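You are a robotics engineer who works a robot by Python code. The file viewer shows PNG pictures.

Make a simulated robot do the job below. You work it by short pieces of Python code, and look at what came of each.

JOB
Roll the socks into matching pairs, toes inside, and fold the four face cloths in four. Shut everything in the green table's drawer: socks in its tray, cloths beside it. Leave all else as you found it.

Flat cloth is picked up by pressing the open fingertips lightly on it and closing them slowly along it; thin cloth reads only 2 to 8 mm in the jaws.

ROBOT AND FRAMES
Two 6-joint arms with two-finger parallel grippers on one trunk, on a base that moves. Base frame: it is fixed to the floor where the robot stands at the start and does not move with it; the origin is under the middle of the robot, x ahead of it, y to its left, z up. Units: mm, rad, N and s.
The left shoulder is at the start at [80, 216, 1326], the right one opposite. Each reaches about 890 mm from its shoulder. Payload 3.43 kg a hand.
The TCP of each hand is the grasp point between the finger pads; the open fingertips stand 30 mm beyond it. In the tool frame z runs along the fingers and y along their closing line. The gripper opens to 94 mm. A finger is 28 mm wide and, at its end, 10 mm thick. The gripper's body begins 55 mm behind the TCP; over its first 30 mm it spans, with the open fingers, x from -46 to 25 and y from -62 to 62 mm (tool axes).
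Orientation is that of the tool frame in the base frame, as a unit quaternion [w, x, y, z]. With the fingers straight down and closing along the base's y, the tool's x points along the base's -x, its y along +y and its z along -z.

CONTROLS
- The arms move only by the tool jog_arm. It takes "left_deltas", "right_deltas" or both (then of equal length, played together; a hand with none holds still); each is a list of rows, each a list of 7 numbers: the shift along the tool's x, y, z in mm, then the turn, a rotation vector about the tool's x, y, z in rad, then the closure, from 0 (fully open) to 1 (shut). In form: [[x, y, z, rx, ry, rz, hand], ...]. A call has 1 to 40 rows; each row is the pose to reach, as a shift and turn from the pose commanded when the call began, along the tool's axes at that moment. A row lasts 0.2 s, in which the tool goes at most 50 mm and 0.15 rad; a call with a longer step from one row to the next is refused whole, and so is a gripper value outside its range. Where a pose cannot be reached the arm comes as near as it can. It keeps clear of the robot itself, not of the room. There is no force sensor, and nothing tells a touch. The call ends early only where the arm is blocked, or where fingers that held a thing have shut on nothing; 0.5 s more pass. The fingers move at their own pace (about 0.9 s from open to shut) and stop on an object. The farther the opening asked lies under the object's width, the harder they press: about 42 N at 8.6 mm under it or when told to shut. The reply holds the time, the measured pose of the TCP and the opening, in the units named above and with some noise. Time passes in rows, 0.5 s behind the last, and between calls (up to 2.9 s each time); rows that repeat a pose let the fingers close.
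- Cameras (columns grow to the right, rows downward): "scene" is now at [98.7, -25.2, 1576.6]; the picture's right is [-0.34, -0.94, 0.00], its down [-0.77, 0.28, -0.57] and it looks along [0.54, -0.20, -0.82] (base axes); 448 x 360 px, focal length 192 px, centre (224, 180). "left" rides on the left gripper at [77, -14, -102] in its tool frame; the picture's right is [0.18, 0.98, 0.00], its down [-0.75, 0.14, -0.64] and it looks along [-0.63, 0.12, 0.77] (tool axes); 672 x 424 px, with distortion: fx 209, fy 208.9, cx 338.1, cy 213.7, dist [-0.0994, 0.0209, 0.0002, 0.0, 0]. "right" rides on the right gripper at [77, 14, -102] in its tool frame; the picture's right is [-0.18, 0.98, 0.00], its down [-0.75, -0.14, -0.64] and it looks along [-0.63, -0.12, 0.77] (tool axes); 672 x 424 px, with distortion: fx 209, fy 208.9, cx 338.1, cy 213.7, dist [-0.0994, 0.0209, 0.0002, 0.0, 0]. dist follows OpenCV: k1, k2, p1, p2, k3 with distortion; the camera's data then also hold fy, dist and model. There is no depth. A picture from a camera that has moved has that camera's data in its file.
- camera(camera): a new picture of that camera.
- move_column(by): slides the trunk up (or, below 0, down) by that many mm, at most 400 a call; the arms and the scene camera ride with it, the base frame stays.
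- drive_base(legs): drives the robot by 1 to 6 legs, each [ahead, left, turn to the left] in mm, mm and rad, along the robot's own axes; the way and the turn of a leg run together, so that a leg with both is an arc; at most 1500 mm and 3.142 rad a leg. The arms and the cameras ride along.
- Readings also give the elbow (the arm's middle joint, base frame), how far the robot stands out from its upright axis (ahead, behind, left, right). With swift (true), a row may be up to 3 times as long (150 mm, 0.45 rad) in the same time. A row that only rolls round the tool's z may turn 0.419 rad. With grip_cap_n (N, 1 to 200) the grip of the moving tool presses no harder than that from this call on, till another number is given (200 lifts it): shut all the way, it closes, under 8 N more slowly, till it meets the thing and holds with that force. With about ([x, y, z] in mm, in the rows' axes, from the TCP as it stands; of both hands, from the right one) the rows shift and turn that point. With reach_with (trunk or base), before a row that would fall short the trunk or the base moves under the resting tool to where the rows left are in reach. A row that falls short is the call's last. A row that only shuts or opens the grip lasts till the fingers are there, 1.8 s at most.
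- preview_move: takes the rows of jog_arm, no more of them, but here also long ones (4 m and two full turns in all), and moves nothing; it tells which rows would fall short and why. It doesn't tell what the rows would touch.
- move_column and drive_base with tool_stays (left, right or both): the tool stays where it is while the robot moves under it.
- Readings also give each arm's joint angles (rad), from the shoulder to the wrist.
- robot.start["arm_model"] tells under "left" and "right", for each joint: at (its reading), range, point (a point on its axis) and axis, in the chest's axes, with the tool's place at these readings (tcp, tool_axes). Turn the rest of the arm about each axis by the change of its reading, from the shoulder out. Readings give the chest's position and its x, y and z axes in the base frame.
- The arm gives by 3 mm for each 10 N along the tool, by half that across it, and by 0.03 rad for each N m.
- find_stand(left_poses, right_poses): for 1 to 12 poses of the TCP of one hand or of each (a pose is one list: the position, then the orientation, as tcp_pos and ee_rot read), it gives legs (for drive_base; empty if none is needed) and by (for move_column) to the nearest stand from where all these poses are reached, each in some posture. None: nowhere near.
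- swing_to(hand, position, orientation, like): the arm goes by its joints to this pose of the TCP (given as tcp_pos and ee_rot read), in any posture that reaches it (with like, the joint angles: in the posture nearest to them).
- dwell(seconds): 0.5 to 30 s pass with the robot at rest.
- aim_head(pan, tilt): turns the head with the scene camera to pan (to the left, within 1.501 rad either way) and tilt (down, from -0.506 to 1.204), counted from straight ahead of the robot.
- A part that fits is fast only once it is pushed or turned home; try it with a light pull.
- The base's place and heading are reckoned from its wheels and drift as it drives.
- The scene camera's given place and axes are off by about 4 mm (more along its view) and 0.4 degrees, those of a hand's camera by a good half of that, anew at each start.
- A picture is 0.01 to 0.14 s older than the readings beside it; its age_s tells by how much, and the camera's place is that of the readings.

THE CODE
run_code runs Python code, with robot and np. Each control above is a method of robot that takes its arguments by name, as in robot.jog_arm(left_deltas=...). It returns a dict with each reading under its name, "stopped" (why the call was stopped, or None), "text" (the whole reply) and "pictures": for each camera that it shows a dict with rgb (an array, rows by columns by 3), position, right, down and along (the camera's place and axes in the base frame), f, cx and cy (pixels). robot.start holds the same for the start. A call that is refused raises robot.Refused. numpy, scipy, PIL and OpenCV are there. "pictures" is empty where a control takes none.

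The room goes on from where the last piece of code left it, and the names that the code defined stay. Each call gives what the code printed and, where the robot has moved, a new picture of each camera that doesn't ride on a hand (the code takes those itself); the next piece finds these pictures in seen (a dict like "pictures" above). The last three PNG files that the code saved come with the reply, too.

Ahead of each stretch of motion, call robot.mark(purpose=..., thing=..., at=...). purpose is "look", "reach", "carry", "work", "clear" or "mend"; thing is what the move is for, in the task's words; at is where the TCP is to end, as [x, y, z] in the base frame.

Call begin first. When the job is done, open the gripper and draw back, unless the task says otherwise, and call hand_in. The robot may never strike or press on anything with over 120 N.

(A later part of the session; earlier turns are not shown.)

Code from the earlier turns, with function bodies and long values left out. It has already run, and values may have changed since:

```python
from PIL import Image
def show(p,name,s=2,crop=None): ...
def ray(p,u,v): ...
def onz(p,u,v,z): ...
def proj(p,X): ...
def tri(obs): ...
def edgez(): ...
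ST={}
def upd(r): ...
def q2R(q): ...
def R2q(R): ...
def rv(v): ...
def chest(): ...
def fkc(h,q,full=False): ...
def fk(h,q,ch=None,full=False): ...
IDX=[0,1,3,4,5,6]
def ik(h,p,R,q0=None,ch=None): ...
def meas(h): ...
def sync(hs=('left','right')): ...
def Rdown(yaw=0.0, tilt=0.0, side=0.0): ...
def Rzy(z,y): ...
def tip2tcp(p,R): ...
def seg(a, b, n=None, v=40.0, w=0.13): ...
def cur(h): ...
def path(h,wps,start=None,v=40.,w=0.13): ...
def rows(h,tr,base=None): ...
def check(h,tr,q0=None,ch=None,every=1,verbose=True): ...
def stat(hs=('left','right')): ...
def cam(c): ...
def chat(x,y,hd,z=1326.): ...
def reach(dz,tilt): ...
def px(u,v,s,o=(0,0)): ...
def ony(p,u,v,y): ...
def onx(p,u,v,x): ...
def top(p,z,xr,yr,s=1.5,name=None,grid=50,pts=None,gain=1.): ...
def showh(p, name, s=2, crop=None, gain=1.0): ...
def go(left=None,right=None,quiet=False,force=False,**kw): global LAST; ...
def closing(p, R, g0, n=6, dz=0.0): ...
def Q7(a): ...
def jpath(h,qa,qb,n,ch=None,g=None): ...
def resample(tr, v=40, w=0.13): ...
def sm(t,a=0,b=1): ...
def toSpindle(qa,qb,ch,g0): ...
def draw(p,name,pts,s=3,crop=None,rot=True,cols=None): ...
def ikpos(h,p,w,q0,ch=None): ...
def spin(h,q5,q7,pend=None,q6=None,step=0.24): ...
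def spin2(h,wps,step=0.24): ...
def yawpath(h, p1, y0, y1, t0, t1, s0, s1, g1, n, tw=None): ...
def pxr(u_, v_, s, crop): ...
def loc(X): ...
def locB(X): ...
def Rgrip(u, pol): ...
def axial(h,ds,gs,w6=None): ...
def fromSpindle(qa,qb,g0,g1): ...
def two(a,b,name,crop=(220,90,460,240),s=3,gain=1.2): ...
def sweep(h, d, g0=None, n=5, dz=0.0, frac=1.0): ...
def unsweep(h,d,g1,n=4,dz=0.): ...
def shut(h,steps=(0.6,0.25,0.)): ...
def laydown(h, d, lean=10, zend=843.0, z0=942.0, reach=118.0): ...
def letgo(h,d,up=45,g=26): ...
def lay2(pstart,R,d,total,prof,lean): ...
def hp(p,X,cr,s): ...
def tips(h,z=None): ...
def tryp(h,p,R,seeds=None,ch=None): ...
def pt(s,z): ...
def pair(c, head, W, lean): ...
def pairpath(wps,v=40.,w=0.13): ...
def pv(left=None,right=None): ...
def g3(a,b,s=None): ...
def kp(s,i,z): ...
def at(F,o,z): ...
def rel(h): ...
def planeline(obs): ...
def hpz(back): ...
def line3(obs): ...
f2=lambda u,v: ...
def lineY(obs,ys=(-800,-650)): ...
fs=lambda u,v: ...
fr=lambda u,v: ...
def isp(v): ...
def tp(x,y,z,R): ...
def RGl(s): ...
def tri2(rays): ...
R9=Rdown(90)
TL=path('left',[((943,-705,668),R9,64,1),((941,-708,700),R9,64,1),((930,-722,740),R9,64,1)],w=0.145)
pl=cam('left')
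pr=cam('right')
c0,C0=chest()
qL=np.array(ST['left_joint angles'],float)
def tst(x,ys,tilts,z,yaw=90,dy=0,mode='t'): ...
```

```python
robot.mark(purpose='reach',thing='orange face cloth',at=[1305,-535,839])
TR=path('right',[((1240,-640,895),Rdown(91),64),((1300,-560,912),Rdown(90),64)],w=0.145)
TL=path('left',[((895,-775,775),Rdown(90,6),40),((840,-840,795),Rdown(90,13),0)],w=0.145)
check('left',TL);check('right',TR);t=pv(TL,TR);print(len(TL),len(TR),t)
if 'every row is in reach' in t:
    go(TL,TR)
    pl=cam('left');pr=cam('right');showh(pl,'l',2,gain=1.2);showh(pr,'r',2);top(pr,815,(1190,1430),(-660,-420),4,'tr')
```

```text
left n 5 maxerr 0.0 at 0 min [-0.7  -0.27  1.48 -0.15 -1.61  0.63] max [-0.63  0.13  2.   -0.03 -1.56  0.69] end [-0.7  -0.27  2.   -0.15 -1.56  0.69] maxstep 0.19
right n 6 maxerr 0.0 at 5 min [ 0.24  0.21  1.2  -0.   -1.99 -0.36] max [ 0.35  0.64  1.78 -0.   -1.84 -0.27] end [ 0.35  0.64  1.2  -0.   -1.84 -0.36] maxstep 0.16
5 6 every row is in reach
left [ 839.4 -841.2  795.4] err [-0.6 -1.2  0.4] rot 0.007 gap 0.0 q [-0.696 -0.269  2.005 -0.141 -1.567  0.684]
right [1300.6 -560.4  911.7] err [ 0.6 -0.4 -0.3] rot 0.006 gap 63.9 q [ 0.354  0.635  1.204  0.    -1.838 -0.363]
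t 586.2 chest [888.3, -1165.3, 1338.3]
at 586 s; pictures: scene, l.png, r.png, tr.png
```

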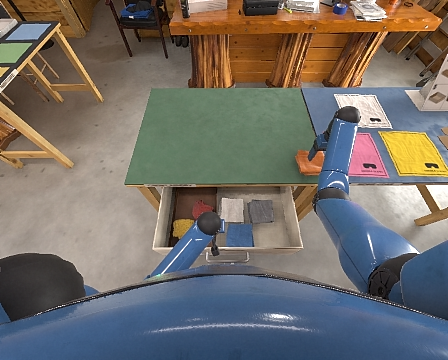

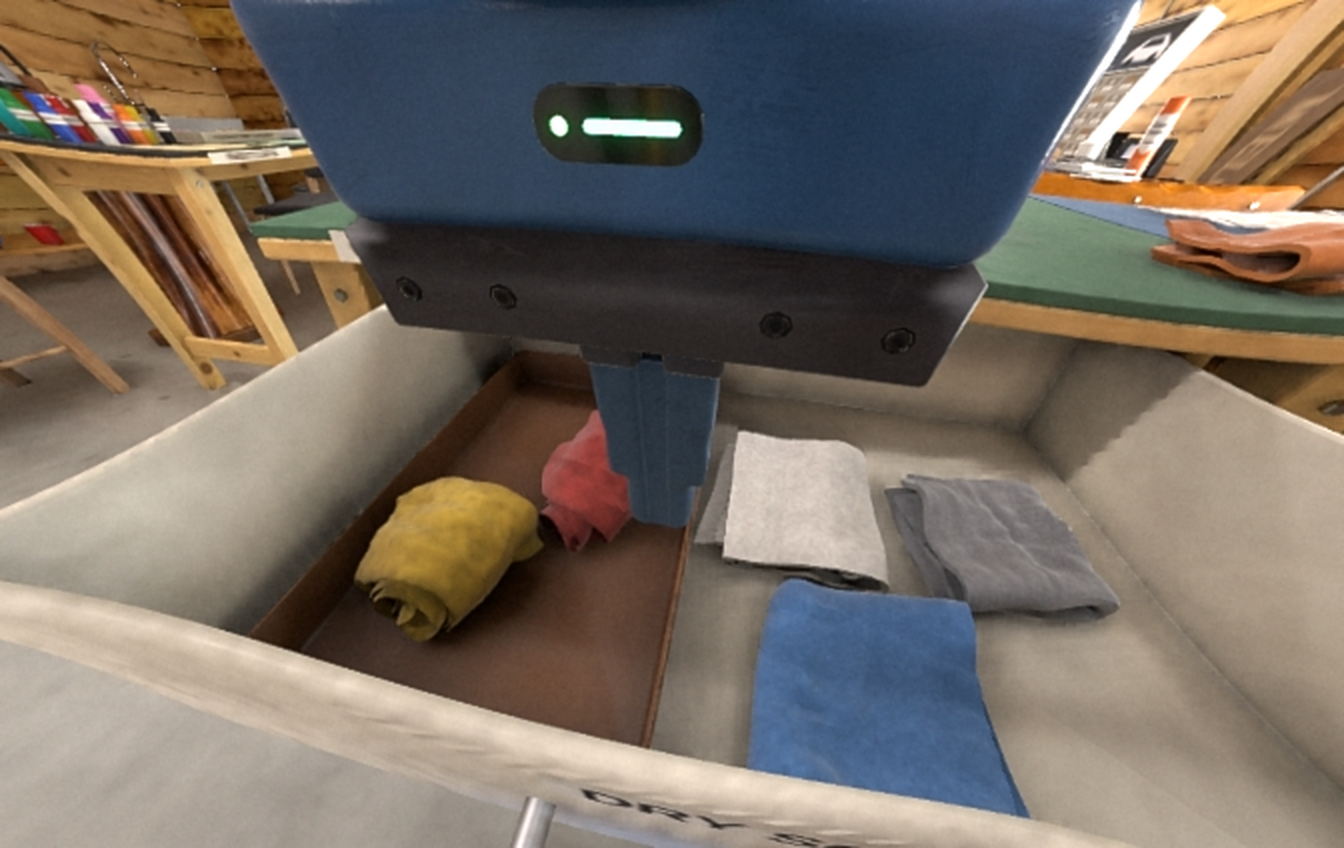

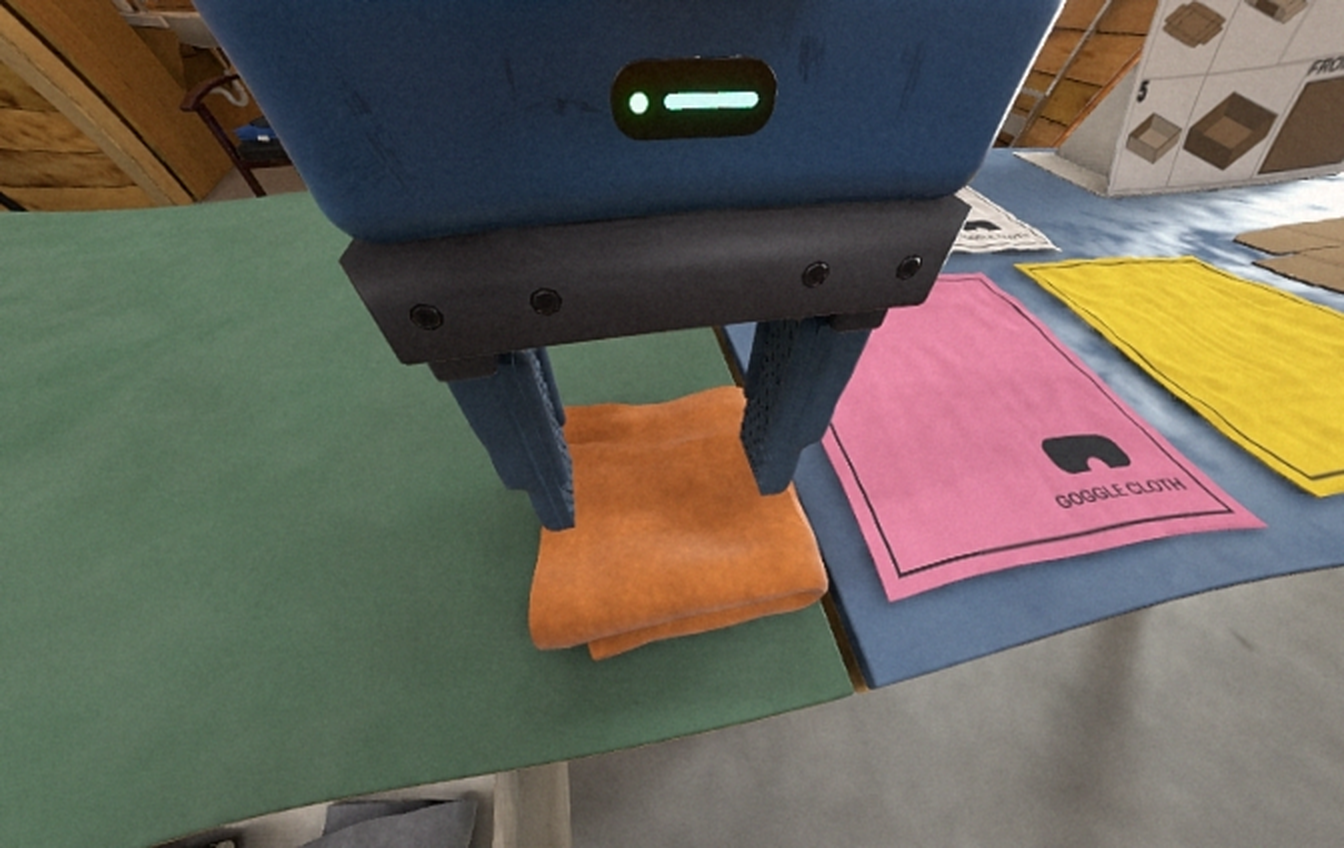

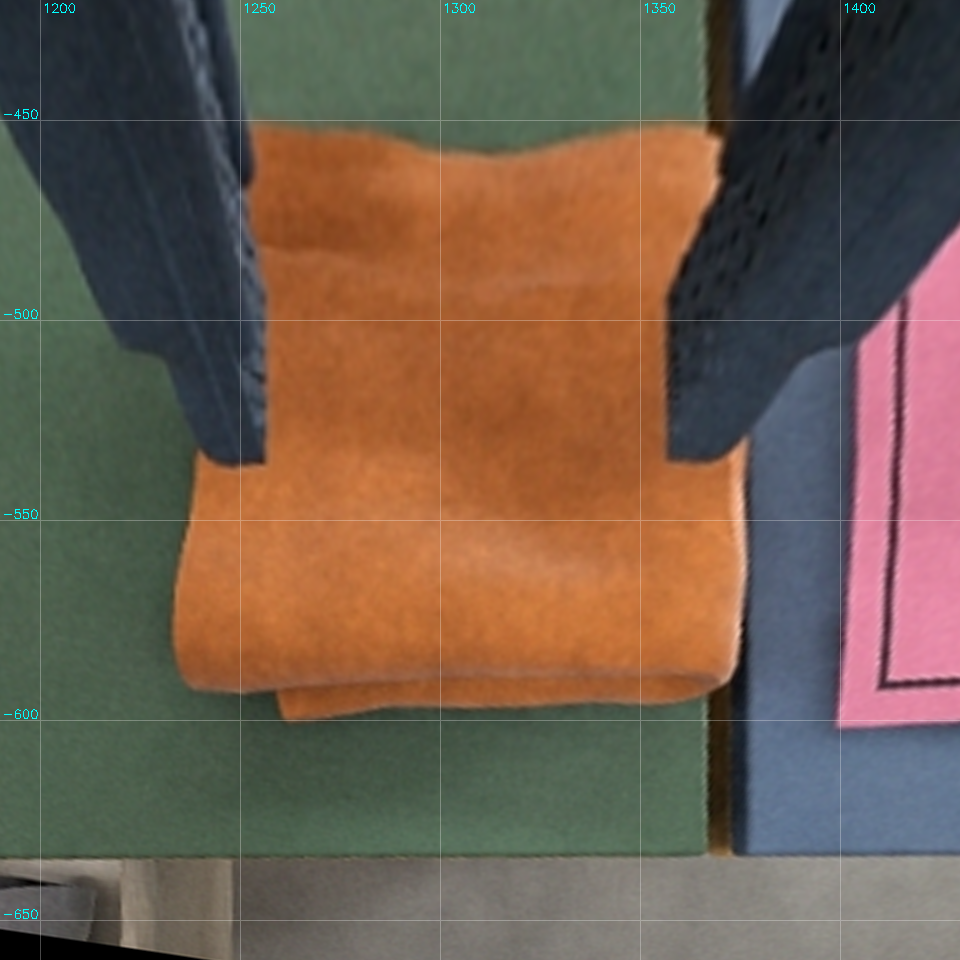

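```python
showh(pl,'l',8,(200,110,350,220),gain=1.4);showh(pl,'l2',10,(0,260,120,330),gain=1.3)
ps=cam('scene');top(ps,820,(1190,1430),(-660,-420),4,'ts')
```

```text
at 586 s; pictures: l.png, l2.png, ts.png
```

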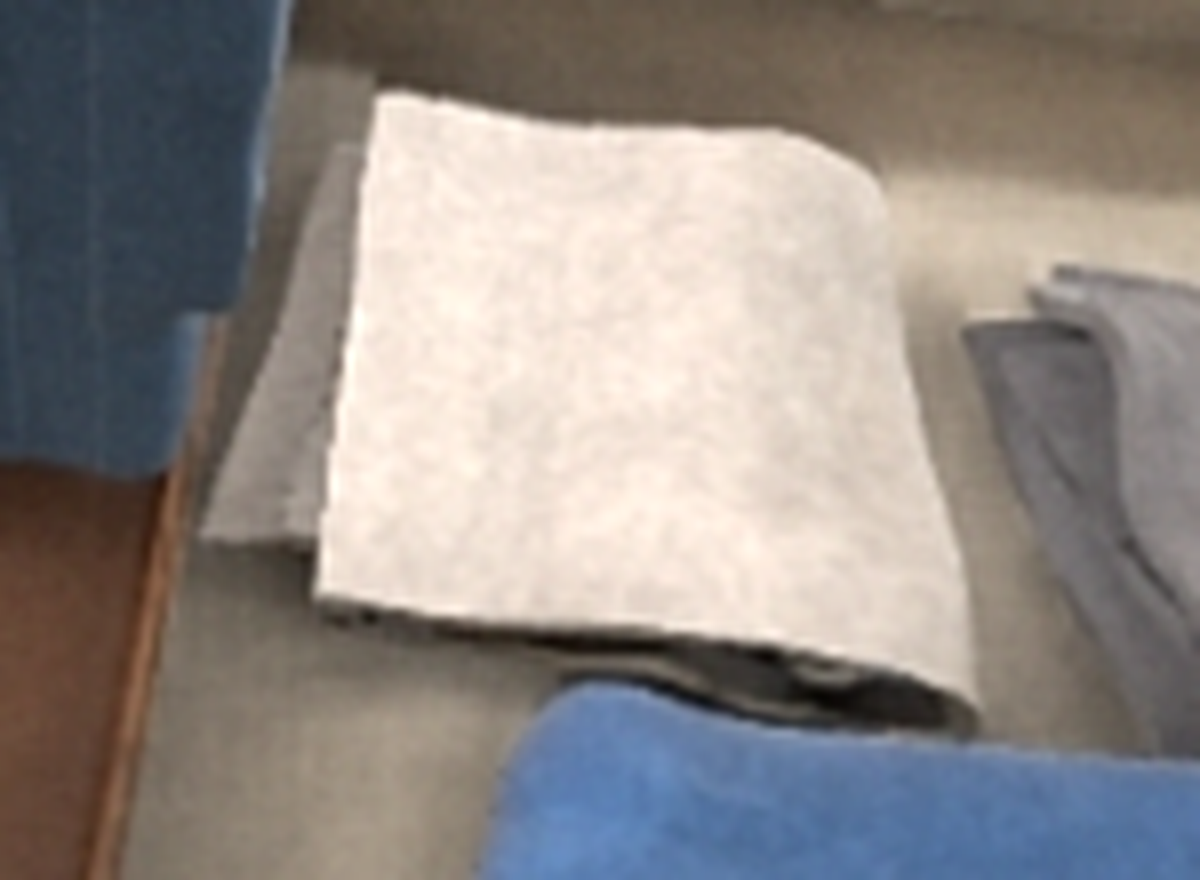

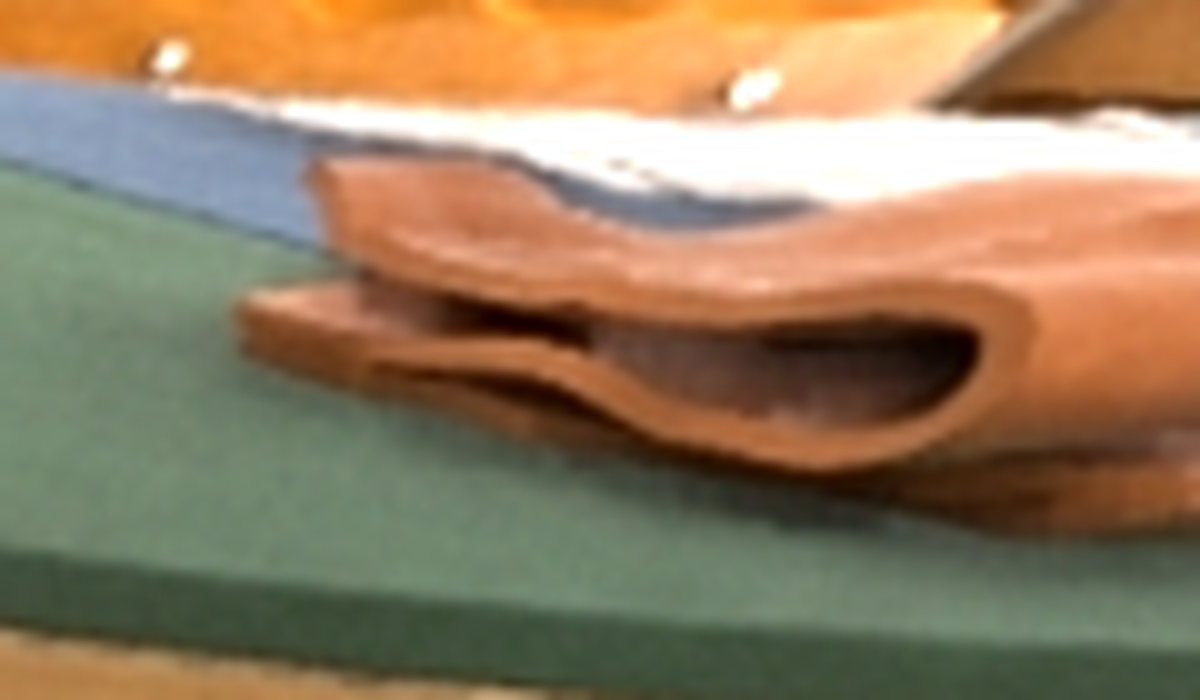

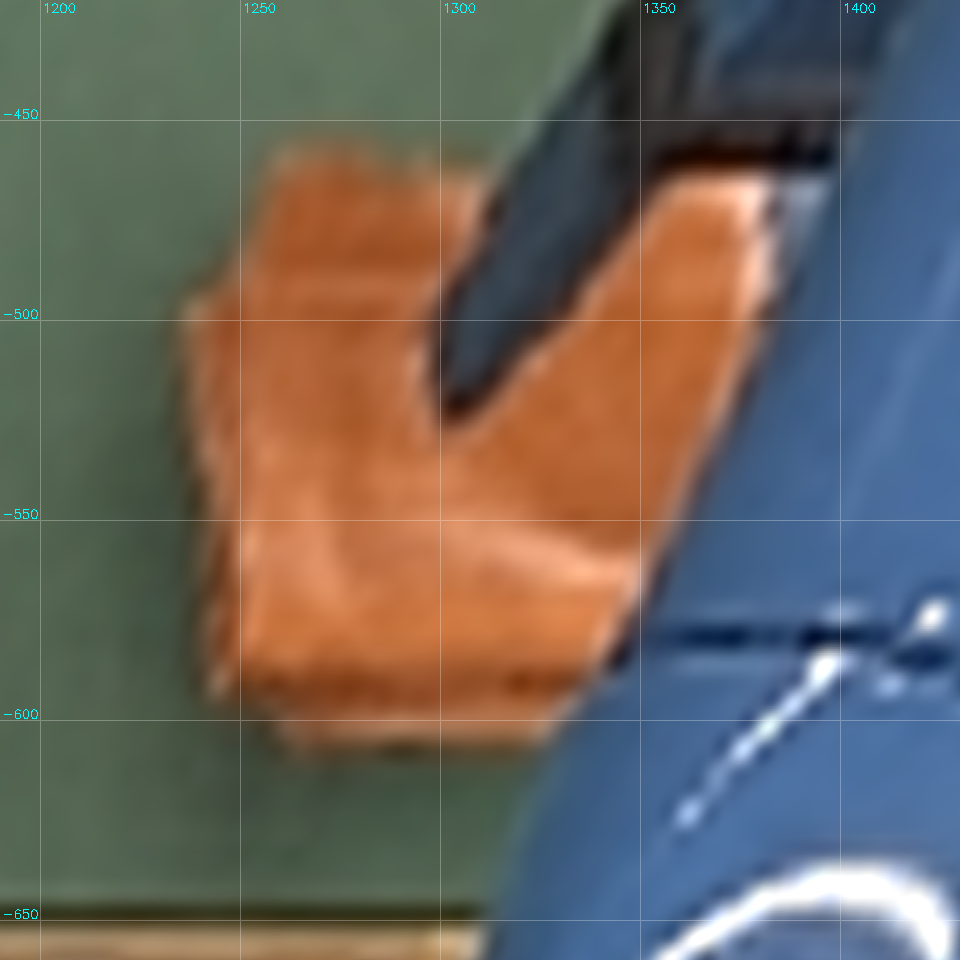

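```python
def avg(c,n=8):
    ims=[cam(c) for _ in range(n)];p=dict(ims[-1]);p['rgb']=np.mean([i['rgb'].astype(float) for i in ims],0);return p
pa=avg('left',10)
def showg(p,name,s,crop,g=0.6,gain=1.):
    a=np.clip(p['rgb']*gain/255.,0,1)**g*255
    Image.fromarray(a.astype(np.uint8)).crop(crop).resize((int((crop[2]-crop[0])*s),int((crop[3]-crop[1])*s)),Image.BICUBIC).rotate(180).save(name+'.png')
showg(pa,'l',13,(220,118,330,165),0.8,1.8)
```

```text
at 586 s; pictures: l.png
```

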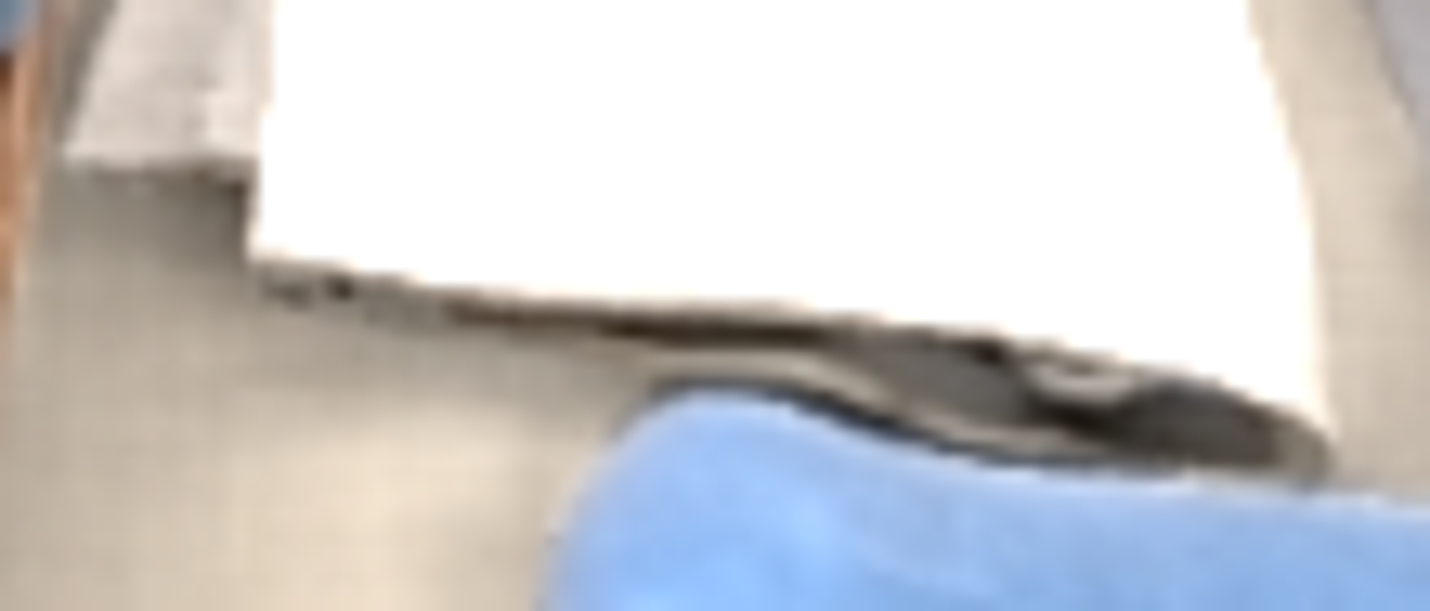

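```python
RO=Rdown(90,-3)
TR=path('right',[((1308,-540,880),RO,64,1),((1310,-532,855),RO,64,1),((1310,-531,844),RO,64,1),((1310,-531,840),RO,64,1),(None,None,64,1),(None,None,48,1),(None,None,32,1),(None,None,0,1),(None,None,0,1)],w=0.145)
check('right',TR);t=pv(None,TR);print(len(TR),t)
if 'every row is in reach' in t:
    robot.mark(purpose='reach',thing='orange face cloth',at=[1310,-531,840])
    go(None,TR)
    pr=cam('right');showh(pr,'r',2);pl=cam('left');showh(pl,'l2',10,(0,250,120,330),gain=1.3)
```

```text
right n 9 maxerr 0.0 at 0 min [ 0.35  0.75  0.62 -0.02 -1.69 -0.35] max [ 0.35  0.83  0.9  -0.02 -1.5  -0.35] end [ 0.35  0.83  0.62 -0.02 -1.5  -0.35] maxstep 0.18
9 every row is in reach
right [1310.3 -529.7  844.3] err [0.3 1.3 4.3] rot 0.008 gap 16.2 q [ 0.346  0.827  0.635 -0.023 -1.508 -0.347]
t 590.9 chest [887.5, -1166.0, 1338.3]
at 591 s; pictures: scene, r.png, l2.png
```

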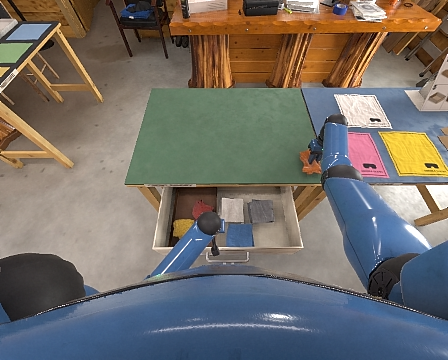

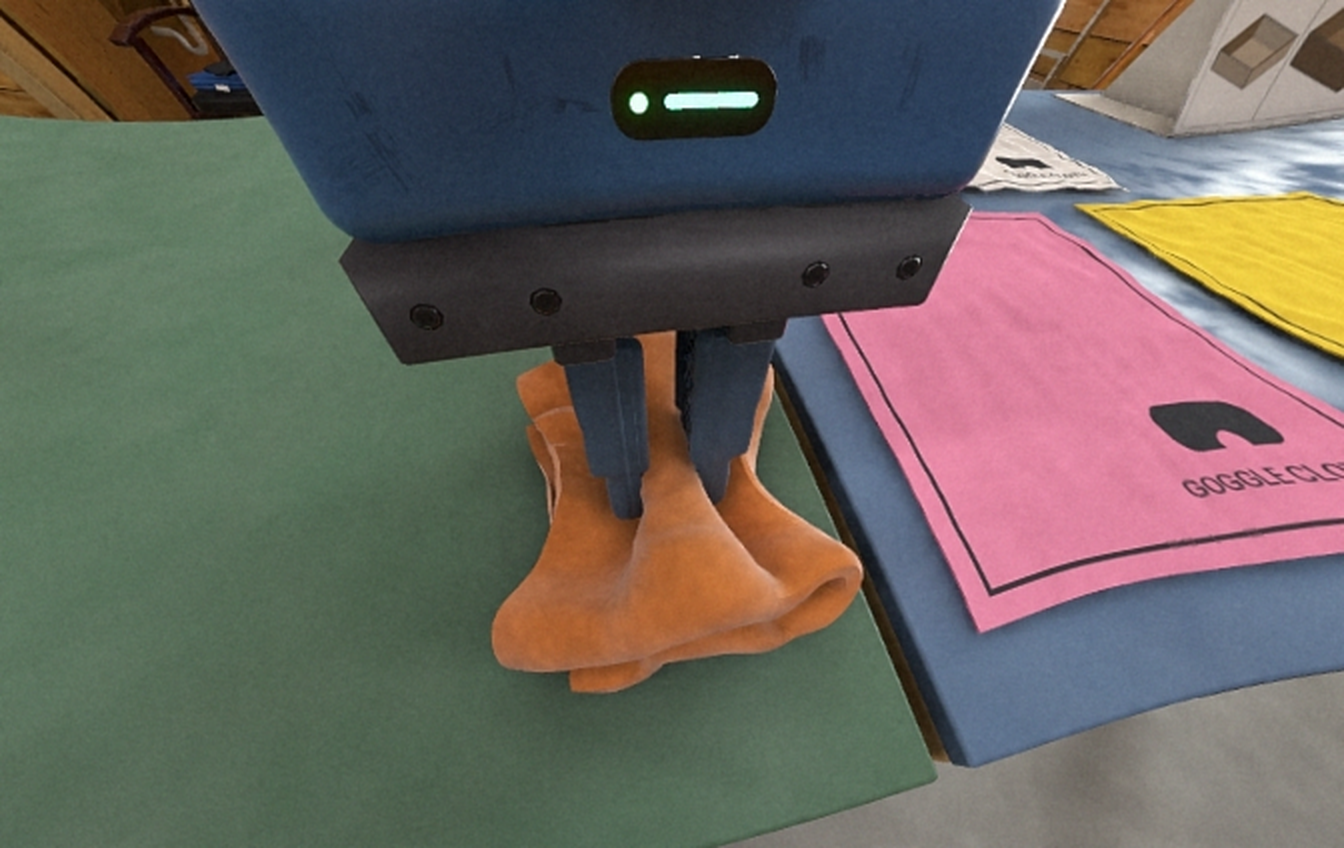

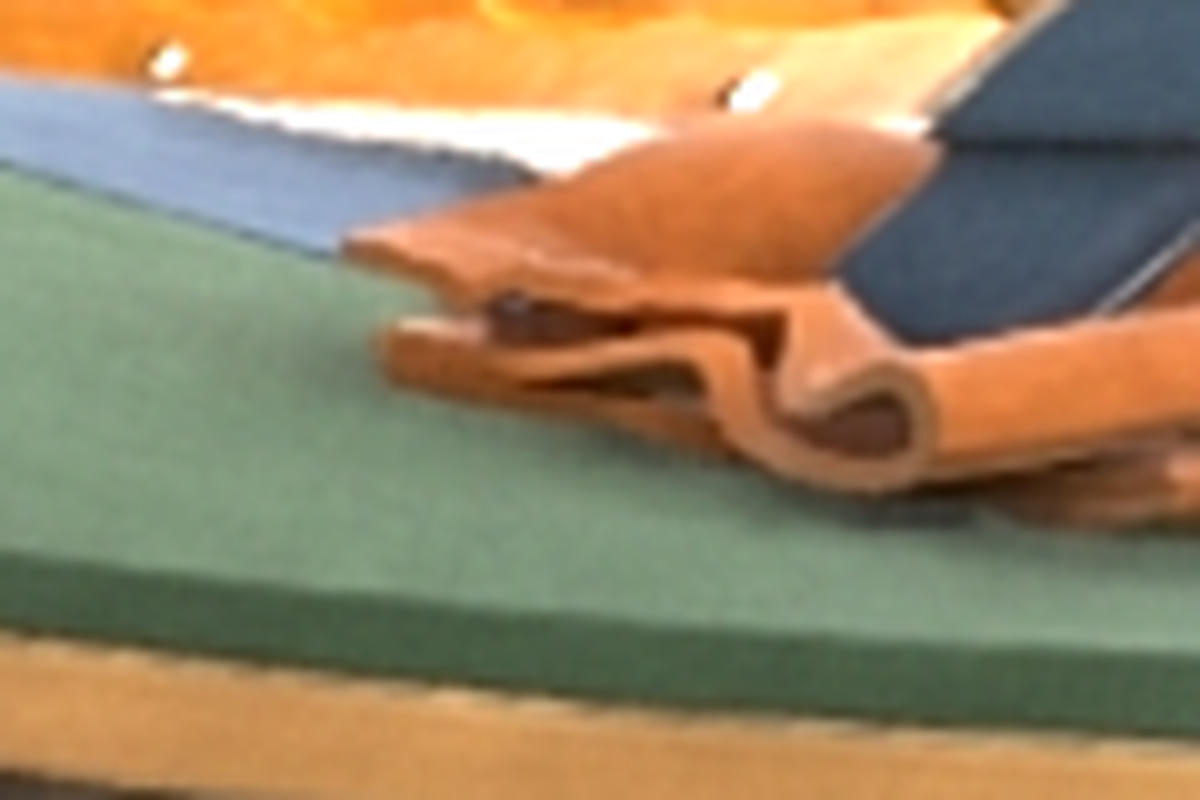

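```python
robot.mark(purpose='carry',thing='orange face cloth',at=[1126,-832,660])
TR=path('right',[((1310,-531,857),RO,0,1),((1306,-537,879),RO,0,1),((1295,-558,895),RO,0,1)],w=0.145)
go(None,TR)
pr=cam('right');showh(pr,'r',2);pl=cam('left');showh(pl,'l2',10,(0,260,120,360),gain=1.3)
```

```text
right [1295.5 -558.   894.3] err [ 0.5  0.  -0.7] rot 0.003 gap 15.9 q [ 0.339  0.663  1.1   -0.019 -1.812 -0.347]
t 592.1 chest [888.7, -1164.5, 1338.3]
at 592 s; pictures: scene, r.png, l2.png
```

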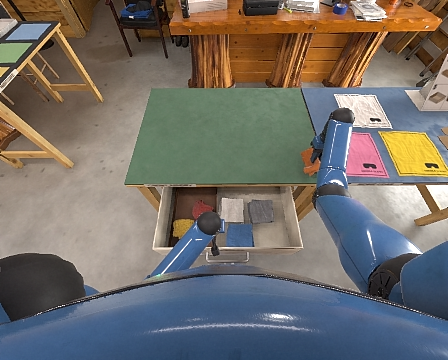

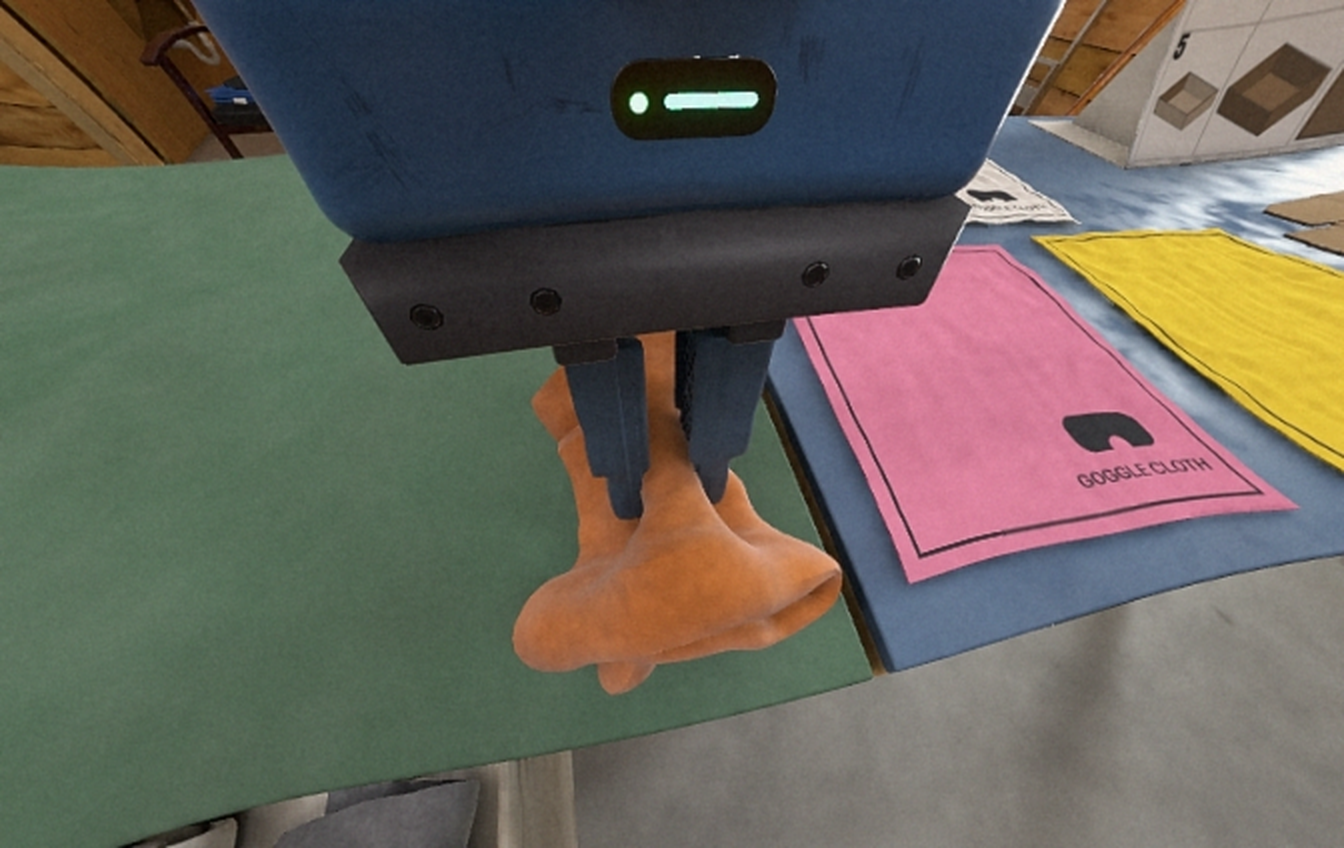

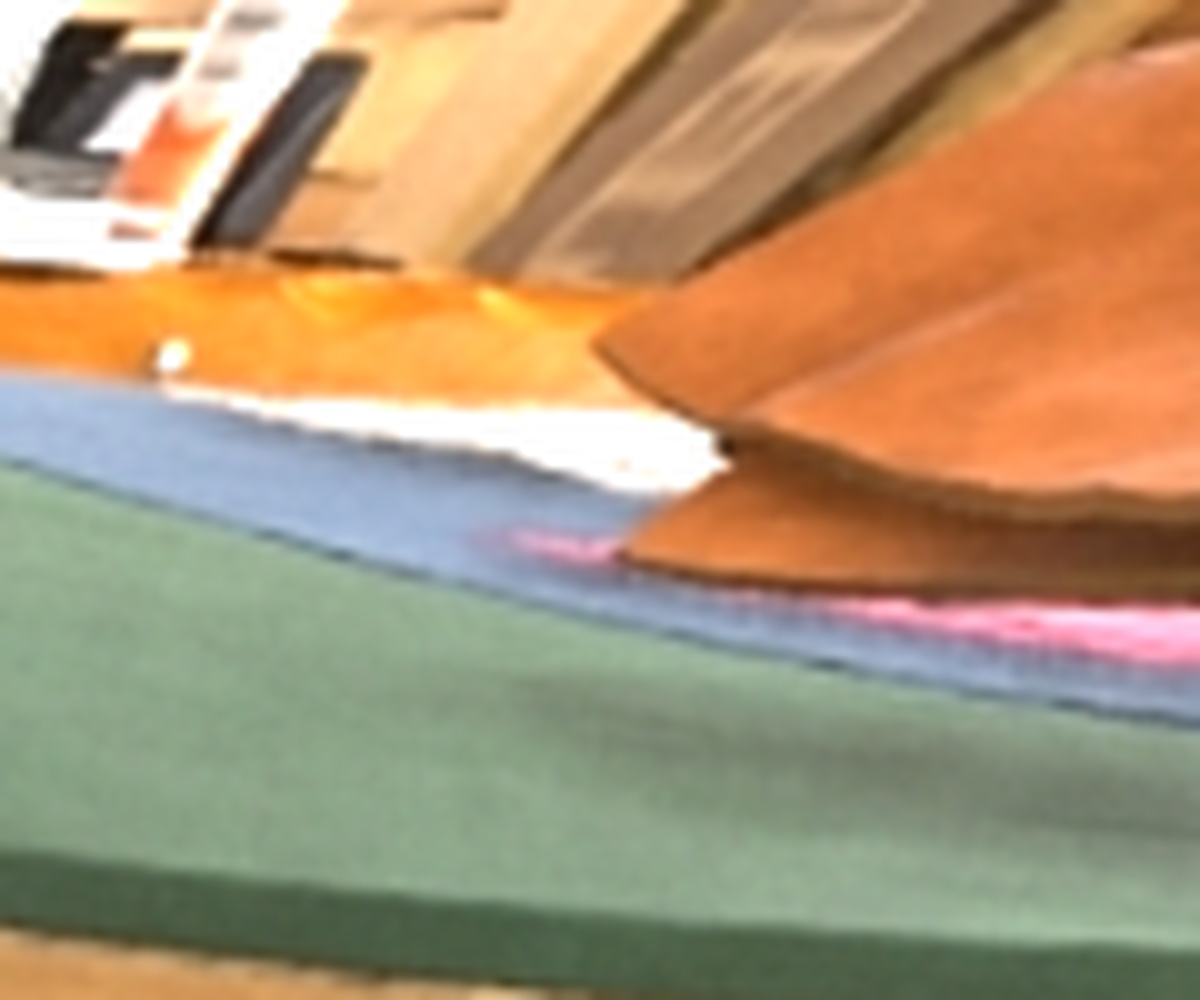

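```python
TR=path('right',[((1240,-655,885),Rdown(90,-2,2),0),((1160,-752,845),Rdown(90,-3,6),0),((1108,-808,785),Rdown(90,-7,11),0),((1092,-826,735),Rdown(90,-11,14),0),((1089,-830,712),Rdown(90,-12,15),0)],w=0.145)
check('right',TR);t=pv(None,TR);print(len(TR),t)
if 'every row is in reach' in t:
    go(None,TR)
    pr=cam('right');showh(pr,'r',2,gain=1.2);pl=cam('left');showh(pl,'l',2,gain=1.2)
```

```text
right n 13 maxerr 0.0 at 0 min [ 0.12 -0.15  1.3  -0.   -2.01 -0.33] max [ 0.33  0.54  1.9   0.23 -1.71 -0.11] end [ 0.12 -0.13  1.61  0.23 -1.71 -0.14] maxstep 0.17
13 every row is in reach
right [1089.8 -830.7  711.8] err [ 0.8 -0.7 -0.2] rot 0.009 gap 15.9 q [ 0.119 -0.138  1.609  0.223 -1.709 -0.145]
t 595.4 chest [888.2, -1165.2, 1338.3]
at 596 s; pictures: scene, r.png, l.png
```

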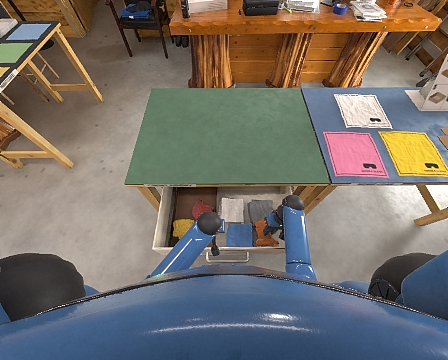

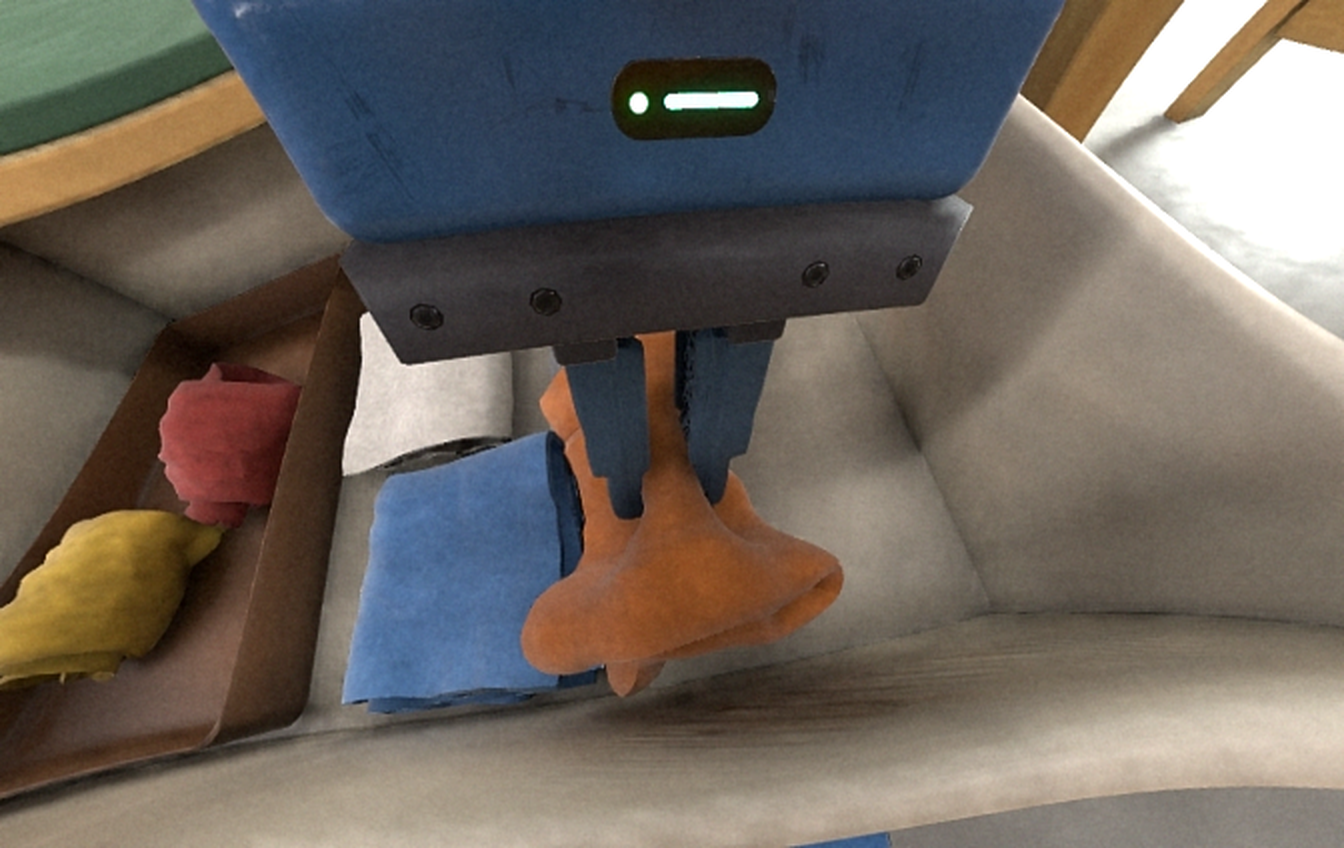

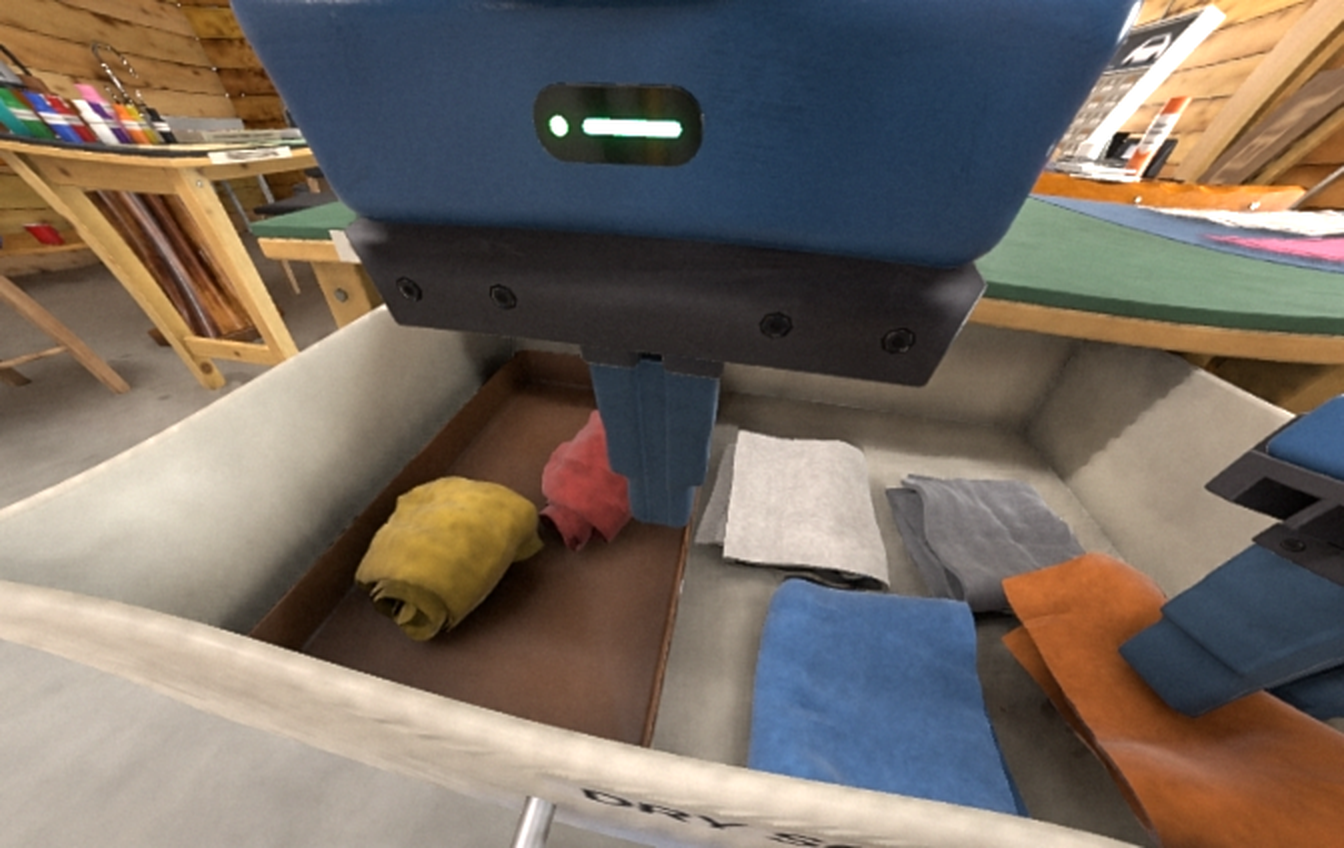

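```python
TR=path('right',[((1091,-831,699),Rdown(90,-13,15),0,1),((1100,-832,685),Rdown(90,-14,14),0,1),((1111,-832,674),Rdown(90,-15,11),0,1),((1119,-832,666),Rdown(90,-15,6),0,1),((1122,-832,661),Rdown(90,-15,1),0,1)],w=0.145)
check('right',TR);t=pv(None,TR);print(len(TR),t)
if 'every row is in reach' in t:
    go(None,TR)
    pr=cam('right');showh(pr,'r',2,gain=1.2);pl=cam('left');showh(pl,'l',5,(0,0,240,200),gain=1.3)
```

```text
right n 5 maxerr 0.0 at 4 min [ 0.07 -0.12  1.39 -0.   -1.69 -0.18] max [ 0.14 -0.08  1.54  0.22 -1.58 -0.07] end [ 0.07 -0.08  1.39 -0.   -1.58 -0.07] maxstep 0.08
5 every row is in reach
right [1121.4 -831.4  664. ] err [-0.6  0.6  3. ] rot 0.025 gap 15.6 q [ 0.082 -0.077  1.405  0.017 -1.588 -0.094]
t 597.7 chest [887.2, -1166.0, 1338.4]
at 598 s; pictures: scene, r.png, l.png
```

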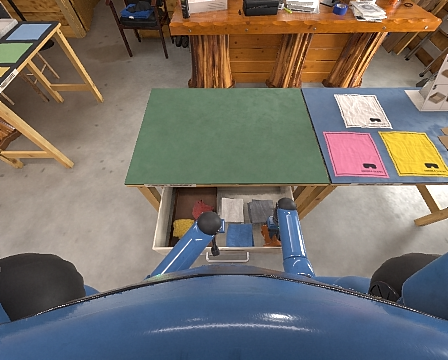

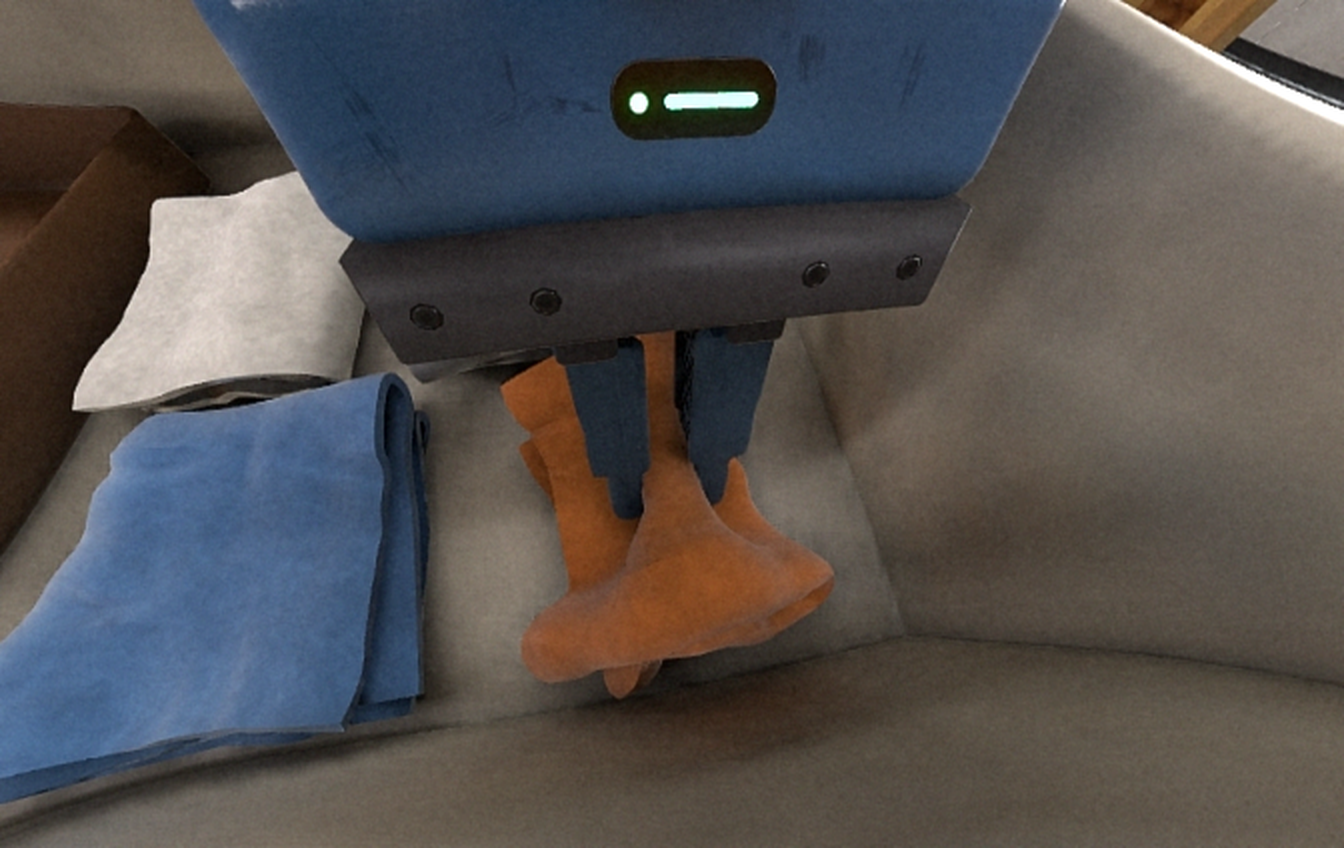

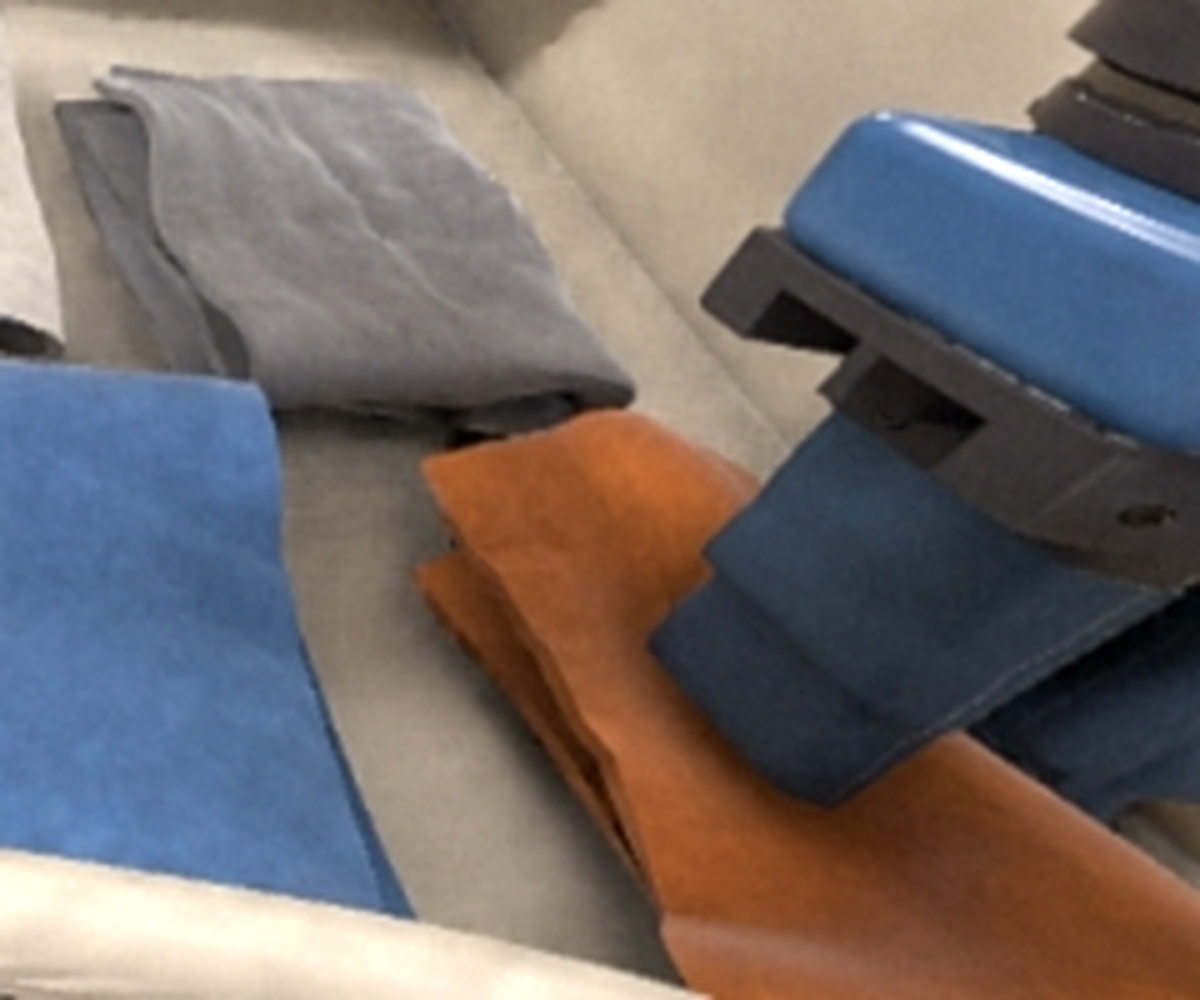

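```python
R15=Rdown(90,-15)
robot.mark(purpose='clear',thing='orange face cloth',at=[1110,-822,745])
TR=path('right',[((1121,-832,662),R15,28,1),((1120,-832,661),R15,40,1),((1119,-832,660),R15,52,1),((1118,-832,659),R15,64,1),((1118,-832,659),R15,64,1),((1118,-830,673),R15,64,1),((1116,-825,705),Rdown(90,-12),64,1),((1110,-822,745),Rdown(90,-7),64,1)],w=0.145)
check('right',TR);t=pv(None,TR);print(len(TR),t)
if 'every row is in reach' in t:
    go(None,TR)
    pr=cam('right');showh(pr,'r',2,gain=1.2);pl=cam('left');showh(pl,'l',5,(0,0,240,200),gain=1.3);top(pr,622,(990,1230),(-950,-730),4,'tr',gain=1.4)
```

```text
right n 8 maxerr 0.0 at 7 min [ 0.02 -0.18  1.38 -0.01 -1.72 -0.06] max [ 0.05 -0.07  1.78 -0.   -1.57 -0.02] end [ 0.02 -0.18  1.78 -0.   -1.72 -0.02] maxstep 0.19
8 every row is in reach
right [1110.7 -822.9  744.8] err [ 0.7 -0.9 -0.2] rot 0.006 gap 64.5 q [ 0.023 -0.183  1.785  0.    -1.728 -0.03 ]
t 600.0 chest [888.0, -1165.7, 1338.3]
at 600 s; pictures: scene, r.png, l.png, tr.png
```

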